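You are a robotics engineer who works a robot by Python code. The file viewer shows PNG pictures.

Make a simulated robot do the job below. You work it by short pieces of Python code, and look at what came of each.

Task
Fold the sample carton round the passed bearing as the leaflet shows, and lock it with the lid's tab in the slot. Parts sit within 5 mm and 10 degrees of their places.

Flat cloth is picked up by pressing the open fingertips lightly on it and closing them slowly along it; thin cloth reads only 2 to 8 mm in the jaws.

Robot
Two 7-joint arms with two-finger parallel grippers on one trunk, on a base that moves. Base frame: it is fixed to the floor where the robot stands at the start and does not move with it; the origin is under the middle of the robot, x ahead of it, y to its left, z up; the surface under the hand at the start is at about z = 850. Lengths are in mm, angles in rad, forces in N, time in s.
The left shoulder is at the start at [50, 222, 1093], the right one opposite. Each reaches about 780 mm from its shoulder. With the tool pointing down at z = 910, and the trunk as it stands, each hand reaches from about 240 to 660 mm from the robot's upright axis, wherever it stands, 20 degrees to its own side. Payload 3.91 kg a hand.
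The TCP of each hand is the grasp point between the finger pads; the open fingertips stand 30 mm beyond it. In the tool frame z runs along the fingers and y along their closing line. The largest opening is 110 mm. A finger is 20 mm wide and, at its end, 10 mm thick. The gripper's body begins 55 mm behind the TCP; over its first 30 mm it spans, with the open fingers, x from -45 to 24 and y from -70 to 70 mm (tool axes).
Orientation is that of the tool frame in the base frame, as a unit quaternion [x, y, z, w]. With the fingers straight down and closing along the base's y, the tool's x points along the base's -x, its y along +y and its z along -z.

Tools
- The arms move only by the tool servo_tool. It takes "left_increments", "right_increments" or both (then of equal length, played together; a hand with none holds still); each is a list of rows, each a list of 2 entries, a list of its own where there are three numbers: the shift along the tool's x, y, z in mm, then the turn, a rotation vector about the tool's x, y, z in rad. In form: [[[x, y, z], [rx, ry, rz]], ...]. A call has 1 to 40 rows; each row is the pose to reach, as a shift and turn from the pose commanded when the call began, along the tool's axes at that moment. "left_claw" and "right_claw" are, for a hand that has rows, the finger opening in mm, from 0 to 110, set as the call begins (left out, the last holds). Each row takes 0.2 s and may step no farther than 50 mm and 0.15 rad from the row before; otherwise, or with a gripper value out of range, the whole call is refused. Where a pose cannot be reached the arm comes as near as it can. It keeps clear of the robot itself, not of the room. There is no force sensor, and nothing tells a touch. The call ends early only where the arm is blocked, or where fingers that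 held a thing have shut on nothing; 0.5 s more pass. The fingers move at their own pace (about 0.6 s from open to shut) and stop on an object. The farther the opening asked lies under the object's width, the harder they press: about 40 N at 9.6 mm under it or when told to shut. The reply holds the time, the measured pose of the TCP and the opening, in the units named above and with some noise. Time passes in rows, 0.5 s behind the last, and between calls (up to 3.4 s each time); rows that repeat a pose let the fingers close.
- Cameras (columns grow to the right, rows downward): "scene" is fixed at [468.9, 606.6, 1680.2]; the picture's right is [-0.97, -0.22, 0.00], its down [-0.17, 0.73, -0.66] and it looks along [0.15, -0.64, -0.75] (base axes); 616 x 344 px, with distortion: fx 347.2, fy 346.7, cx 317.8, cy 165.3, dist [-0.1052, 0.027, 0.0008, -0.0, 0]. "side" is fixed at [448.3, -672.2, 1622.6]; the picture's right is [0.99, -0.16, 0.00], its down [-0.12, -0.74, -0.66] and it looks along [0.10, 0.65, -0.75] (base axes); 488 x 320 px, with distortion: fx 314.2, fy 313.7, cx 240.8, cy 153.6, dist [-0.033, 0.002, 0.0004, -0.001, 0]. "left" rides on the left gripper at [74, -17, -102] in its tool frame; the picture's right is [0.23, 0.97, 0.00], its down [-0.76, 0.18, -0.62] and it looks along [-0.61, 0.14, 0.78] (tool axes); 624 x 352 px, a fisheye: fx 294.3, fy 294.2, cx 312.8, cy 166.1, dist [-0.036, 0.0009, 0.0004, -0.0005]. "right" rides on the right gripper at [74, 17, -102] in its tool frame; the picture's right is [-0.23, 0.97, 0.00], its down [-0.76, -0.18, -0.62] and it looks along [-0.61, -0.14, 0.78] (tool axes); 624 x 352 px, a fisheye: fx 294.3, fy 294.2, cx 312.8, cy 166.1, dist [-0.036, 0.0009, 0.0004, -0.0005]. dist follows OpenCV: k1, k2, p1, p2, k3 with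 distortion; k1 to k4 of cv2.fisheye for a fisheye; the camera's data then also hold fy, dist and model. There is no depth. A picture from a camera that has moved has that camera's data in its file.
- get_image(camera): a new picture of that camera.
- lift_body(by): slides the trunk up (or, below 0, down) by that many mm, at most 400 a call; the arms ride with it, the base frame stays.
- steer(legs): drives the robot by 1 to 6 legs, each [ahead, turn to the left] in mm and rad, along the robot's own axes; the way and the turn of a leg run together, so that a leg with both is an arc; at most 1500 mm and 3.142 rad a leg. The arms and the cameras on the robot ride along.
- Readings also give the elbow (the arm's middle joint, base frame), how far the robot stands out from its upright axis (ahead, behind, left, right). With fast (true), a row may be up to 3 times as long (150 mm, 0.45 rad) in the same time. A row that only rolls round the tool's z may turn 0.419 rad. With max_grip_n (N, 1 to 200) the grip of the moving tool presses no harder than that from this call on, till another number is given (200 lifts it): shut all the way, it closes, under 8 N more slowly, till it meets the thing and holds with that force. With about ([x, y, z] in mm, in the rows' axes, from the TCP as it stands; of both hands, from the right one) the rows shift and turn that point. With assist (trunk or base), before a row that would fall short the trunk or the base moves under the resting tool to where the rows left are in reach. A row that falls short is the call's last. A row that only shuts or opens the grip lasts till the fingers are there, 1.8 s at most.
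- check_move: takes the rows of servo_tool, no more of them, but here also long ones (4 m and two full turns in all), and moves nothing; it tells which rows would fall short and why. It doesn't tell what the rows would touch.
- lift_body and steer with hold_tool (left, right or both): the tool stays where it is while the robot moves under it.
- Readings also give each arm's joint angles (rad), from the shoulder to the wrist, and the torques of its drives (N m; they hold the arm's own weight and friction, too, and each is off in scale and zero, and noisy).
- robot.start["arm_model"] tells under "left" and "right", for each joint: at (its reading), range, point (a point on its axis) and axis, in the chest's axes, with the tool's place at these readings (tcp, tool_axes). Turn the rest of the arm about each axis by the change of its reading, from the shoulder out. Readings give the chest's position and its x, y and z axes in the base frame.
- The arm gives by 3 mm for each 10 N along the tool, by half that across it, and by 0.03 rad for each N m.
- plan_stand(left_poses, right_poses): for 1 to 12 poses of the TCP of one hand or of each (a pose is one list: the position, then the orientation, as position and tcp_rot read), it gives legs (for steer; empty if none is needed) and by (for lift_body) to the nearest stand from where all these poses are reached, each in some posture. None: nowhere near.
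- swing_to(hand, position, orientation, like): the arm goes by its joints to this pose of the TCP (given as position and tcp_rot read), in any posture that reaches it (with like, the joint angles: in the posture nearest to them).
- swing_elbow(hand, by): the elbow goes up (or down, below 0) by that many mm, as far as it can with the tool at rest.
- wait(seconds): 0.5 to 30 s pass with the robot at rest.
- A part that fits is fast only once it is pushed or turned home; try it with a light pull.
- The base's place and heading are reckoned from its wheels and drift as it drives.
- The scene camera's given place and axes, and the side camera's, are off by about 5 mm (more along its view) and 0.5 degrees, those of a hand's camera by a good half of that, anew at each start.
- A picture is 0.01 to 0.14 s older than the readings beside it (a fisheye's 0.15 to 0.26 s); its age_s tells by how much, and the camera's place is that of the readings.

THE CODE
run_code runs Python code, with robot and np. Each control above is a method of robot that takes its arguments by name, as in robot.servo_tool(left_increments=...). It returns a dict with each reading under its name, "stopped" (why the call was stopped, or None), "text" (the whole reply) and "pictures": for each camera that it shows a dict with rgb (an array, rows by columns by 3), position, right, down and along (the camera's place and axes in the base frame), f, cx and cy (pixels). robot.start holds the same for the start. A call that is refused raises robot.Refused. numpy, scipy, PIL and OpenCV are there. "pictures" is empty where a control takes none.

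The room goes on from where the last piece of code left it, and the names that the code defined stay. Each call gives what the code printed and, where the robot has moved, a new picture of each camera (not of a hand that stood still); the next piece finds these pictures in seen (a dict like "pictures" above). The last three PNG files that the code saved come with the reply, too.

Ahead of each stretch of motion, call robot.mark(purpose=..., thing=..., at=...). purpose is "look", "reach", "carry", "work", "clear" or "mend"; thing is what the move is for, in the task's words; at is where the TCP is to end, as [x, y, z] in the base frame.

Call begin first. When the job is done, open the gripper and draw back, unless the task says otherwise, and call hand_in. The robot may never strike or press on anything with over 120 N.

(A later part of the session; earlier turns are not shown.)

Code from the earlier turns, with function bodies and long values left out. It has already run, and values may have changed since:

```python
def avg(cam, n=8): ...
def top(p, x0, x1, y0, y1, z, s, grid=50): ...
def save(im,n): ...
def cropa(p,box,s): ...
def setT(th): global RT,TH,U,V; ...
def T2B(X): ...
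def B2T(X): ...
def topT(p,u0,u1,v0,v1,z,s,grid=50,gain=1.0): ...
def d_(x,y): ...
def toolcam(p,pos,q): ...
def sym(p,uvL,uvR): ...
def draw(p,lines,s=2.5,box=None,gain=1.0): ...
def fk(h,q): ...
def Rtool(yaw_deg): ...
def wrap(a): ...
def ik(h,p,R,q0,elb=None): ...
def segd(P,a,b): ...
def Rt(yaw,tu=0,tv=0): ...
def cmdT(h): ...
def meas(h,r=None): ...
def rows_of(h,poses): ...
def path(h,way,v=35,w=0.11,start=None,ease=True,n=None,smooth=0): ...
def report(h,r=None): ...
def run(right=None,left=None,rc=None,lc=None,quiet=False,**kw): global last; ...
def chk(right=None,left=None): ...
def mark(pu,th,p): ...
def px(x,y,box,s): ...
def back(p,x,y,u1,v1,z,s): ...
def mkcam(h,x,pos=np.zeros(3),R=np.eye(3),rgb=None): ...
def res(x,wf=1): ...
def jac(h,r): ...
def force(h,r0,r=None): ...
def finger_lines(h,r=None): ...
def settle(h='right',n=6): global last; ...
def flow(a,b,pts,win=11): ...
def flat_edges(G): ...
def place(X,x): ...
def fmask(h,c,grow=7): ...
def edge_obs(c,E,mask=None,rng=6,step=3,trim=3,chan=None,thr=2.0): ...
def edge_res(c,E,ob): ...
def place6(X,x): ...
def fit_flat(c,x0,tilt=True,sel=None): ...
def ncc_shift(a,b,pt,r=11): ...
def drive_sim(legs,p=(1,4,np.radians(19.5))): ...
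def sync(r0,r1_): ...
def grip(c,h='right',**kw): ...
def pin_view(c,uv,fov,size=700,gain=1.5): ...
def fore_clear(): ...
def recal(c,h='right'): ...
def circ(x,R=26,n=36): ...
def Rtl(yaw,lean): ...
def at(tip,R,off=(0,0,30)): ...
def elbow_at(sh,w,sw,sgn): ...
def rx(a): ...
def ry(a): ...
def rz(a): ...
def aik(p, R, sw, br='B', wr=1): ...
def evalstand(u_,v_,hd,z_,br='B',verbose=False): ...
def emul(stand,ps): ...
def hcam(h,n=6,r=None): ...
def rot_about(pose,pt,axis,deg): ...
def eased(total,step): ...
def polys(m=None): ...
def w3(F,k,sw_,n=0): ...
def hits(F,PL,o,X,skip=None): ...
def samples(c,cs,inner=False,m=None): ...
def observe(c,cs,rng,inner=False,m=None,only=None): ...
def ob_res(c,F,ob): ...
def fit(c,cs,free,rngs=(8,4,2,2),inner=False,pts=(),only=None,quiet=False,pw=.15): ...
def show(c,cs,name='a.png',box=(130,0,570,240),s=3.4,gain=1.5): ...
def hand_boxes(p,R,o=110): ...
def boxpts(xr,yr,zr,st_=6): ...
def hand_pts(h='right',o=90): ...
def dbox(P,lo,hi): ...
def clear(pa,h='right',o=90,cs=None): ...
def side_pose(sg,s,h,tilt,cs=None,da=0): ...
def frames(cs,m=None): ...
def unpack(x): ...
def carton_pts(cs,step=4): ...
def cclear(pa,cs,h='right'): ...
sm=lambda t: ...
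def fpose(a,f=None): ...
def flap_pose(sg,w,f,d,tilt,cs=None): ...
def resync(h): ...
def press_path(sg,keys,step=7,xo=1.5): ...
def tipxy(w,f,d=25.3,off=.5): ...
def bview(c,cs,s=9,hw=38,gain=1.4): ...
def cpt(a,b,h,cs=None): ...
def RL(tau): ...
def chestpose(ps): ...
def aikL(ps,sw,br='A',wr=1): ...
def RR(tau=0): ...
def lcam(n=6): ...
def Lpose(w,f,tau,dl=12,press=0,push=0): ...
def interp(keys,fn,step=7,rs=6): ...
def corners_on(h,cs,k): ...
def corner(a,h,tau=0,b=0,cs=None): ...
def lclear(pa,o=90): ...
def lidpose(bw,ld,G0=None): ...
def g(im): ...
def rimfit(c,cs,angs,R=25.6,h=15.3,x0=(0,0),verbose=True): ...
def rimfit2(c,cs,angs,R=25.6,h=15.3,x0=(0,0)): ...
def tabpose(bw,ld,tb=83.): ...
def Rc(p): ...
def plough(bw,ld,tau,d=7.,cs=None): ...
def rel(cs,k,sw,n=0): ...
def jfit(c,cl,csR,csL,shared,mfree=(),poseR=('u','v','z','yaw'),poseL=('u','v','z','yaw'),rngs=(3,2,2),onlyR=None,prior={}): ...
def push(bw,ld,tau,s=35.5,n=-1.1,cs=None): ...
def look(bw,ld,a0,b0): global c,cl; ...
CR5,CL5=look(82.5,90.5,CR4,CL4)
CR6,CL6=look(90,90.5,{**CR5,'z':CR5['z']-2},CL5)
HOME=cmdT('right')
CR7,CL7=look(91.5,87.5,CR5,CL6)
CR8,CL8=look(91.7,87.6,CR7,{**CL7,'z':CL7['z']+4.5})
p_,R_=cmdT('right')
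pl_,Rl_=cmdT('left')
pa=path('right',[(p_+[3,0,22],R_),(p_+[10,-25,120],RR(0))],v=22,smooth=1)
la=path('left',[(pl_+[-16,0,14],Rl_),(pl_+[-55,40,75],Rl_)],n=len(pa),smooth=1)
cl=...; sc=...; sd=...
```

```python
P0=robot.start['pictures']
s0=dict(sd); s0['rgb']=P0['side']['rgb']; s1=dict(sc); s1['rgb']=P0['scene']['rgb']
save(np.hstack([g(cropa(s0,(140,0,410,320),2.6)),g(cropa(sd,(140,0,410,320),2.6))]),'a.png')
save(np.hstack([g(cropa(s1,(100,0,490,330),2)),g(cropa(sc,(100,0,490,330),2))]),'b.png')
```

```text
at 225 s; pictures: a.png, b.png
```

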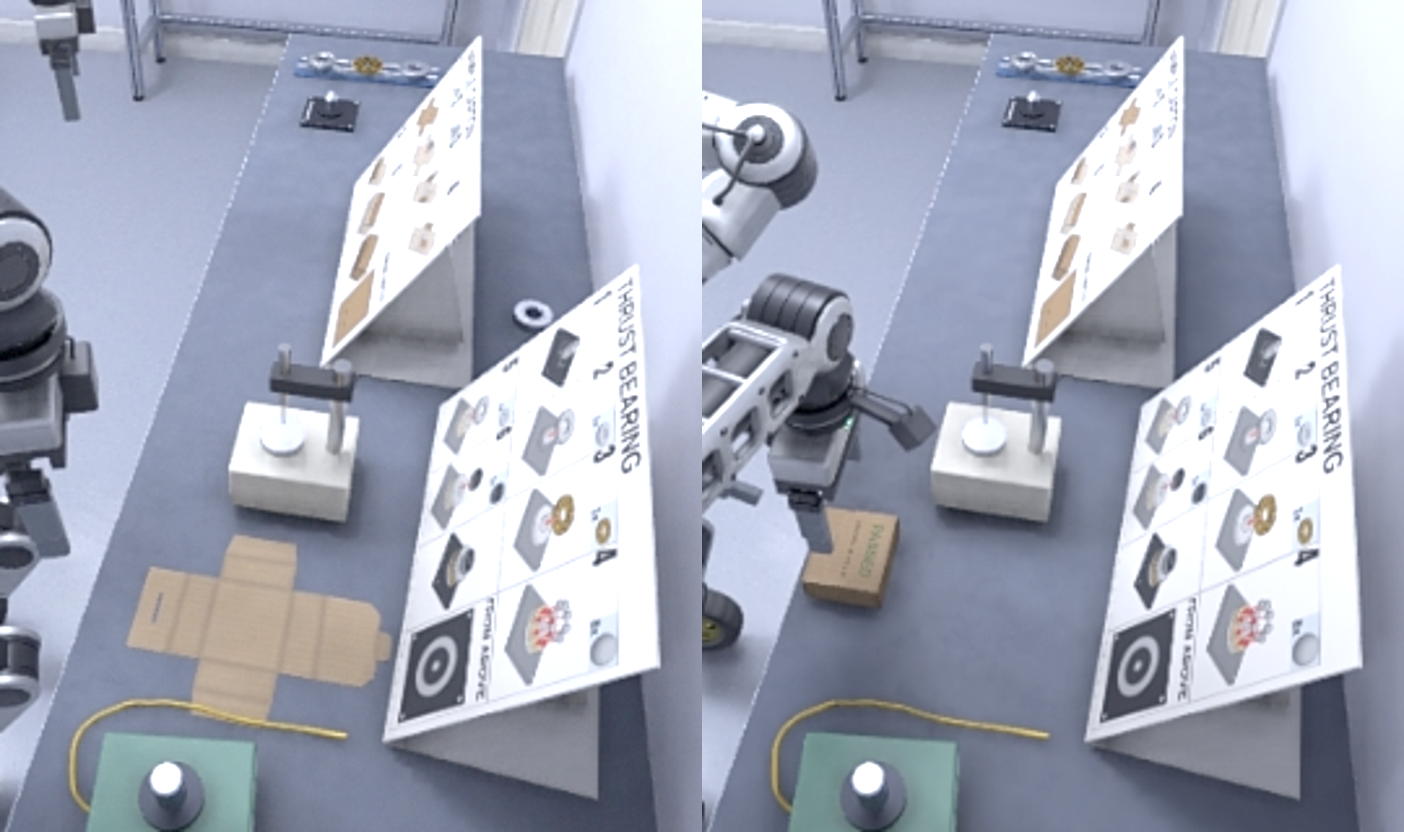

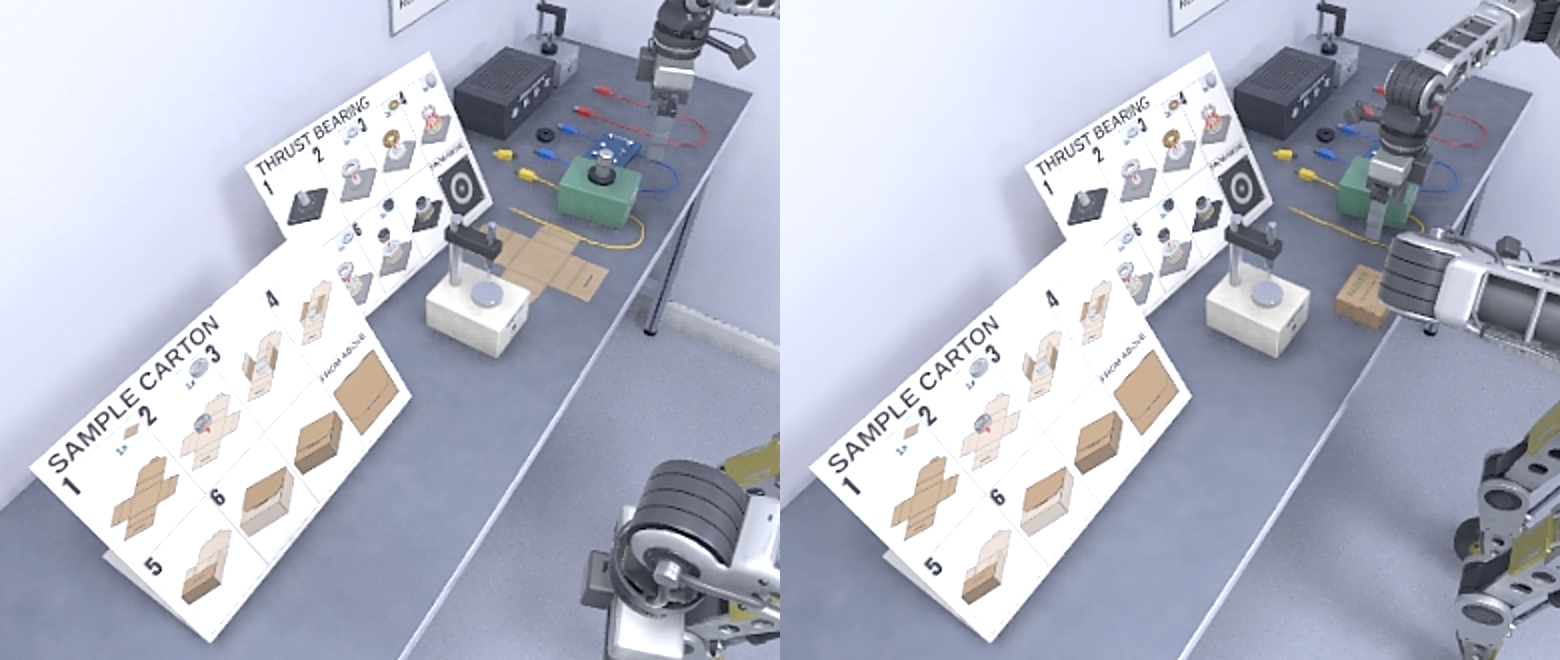

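Request:
hand_in()

```text
Handed in.
```

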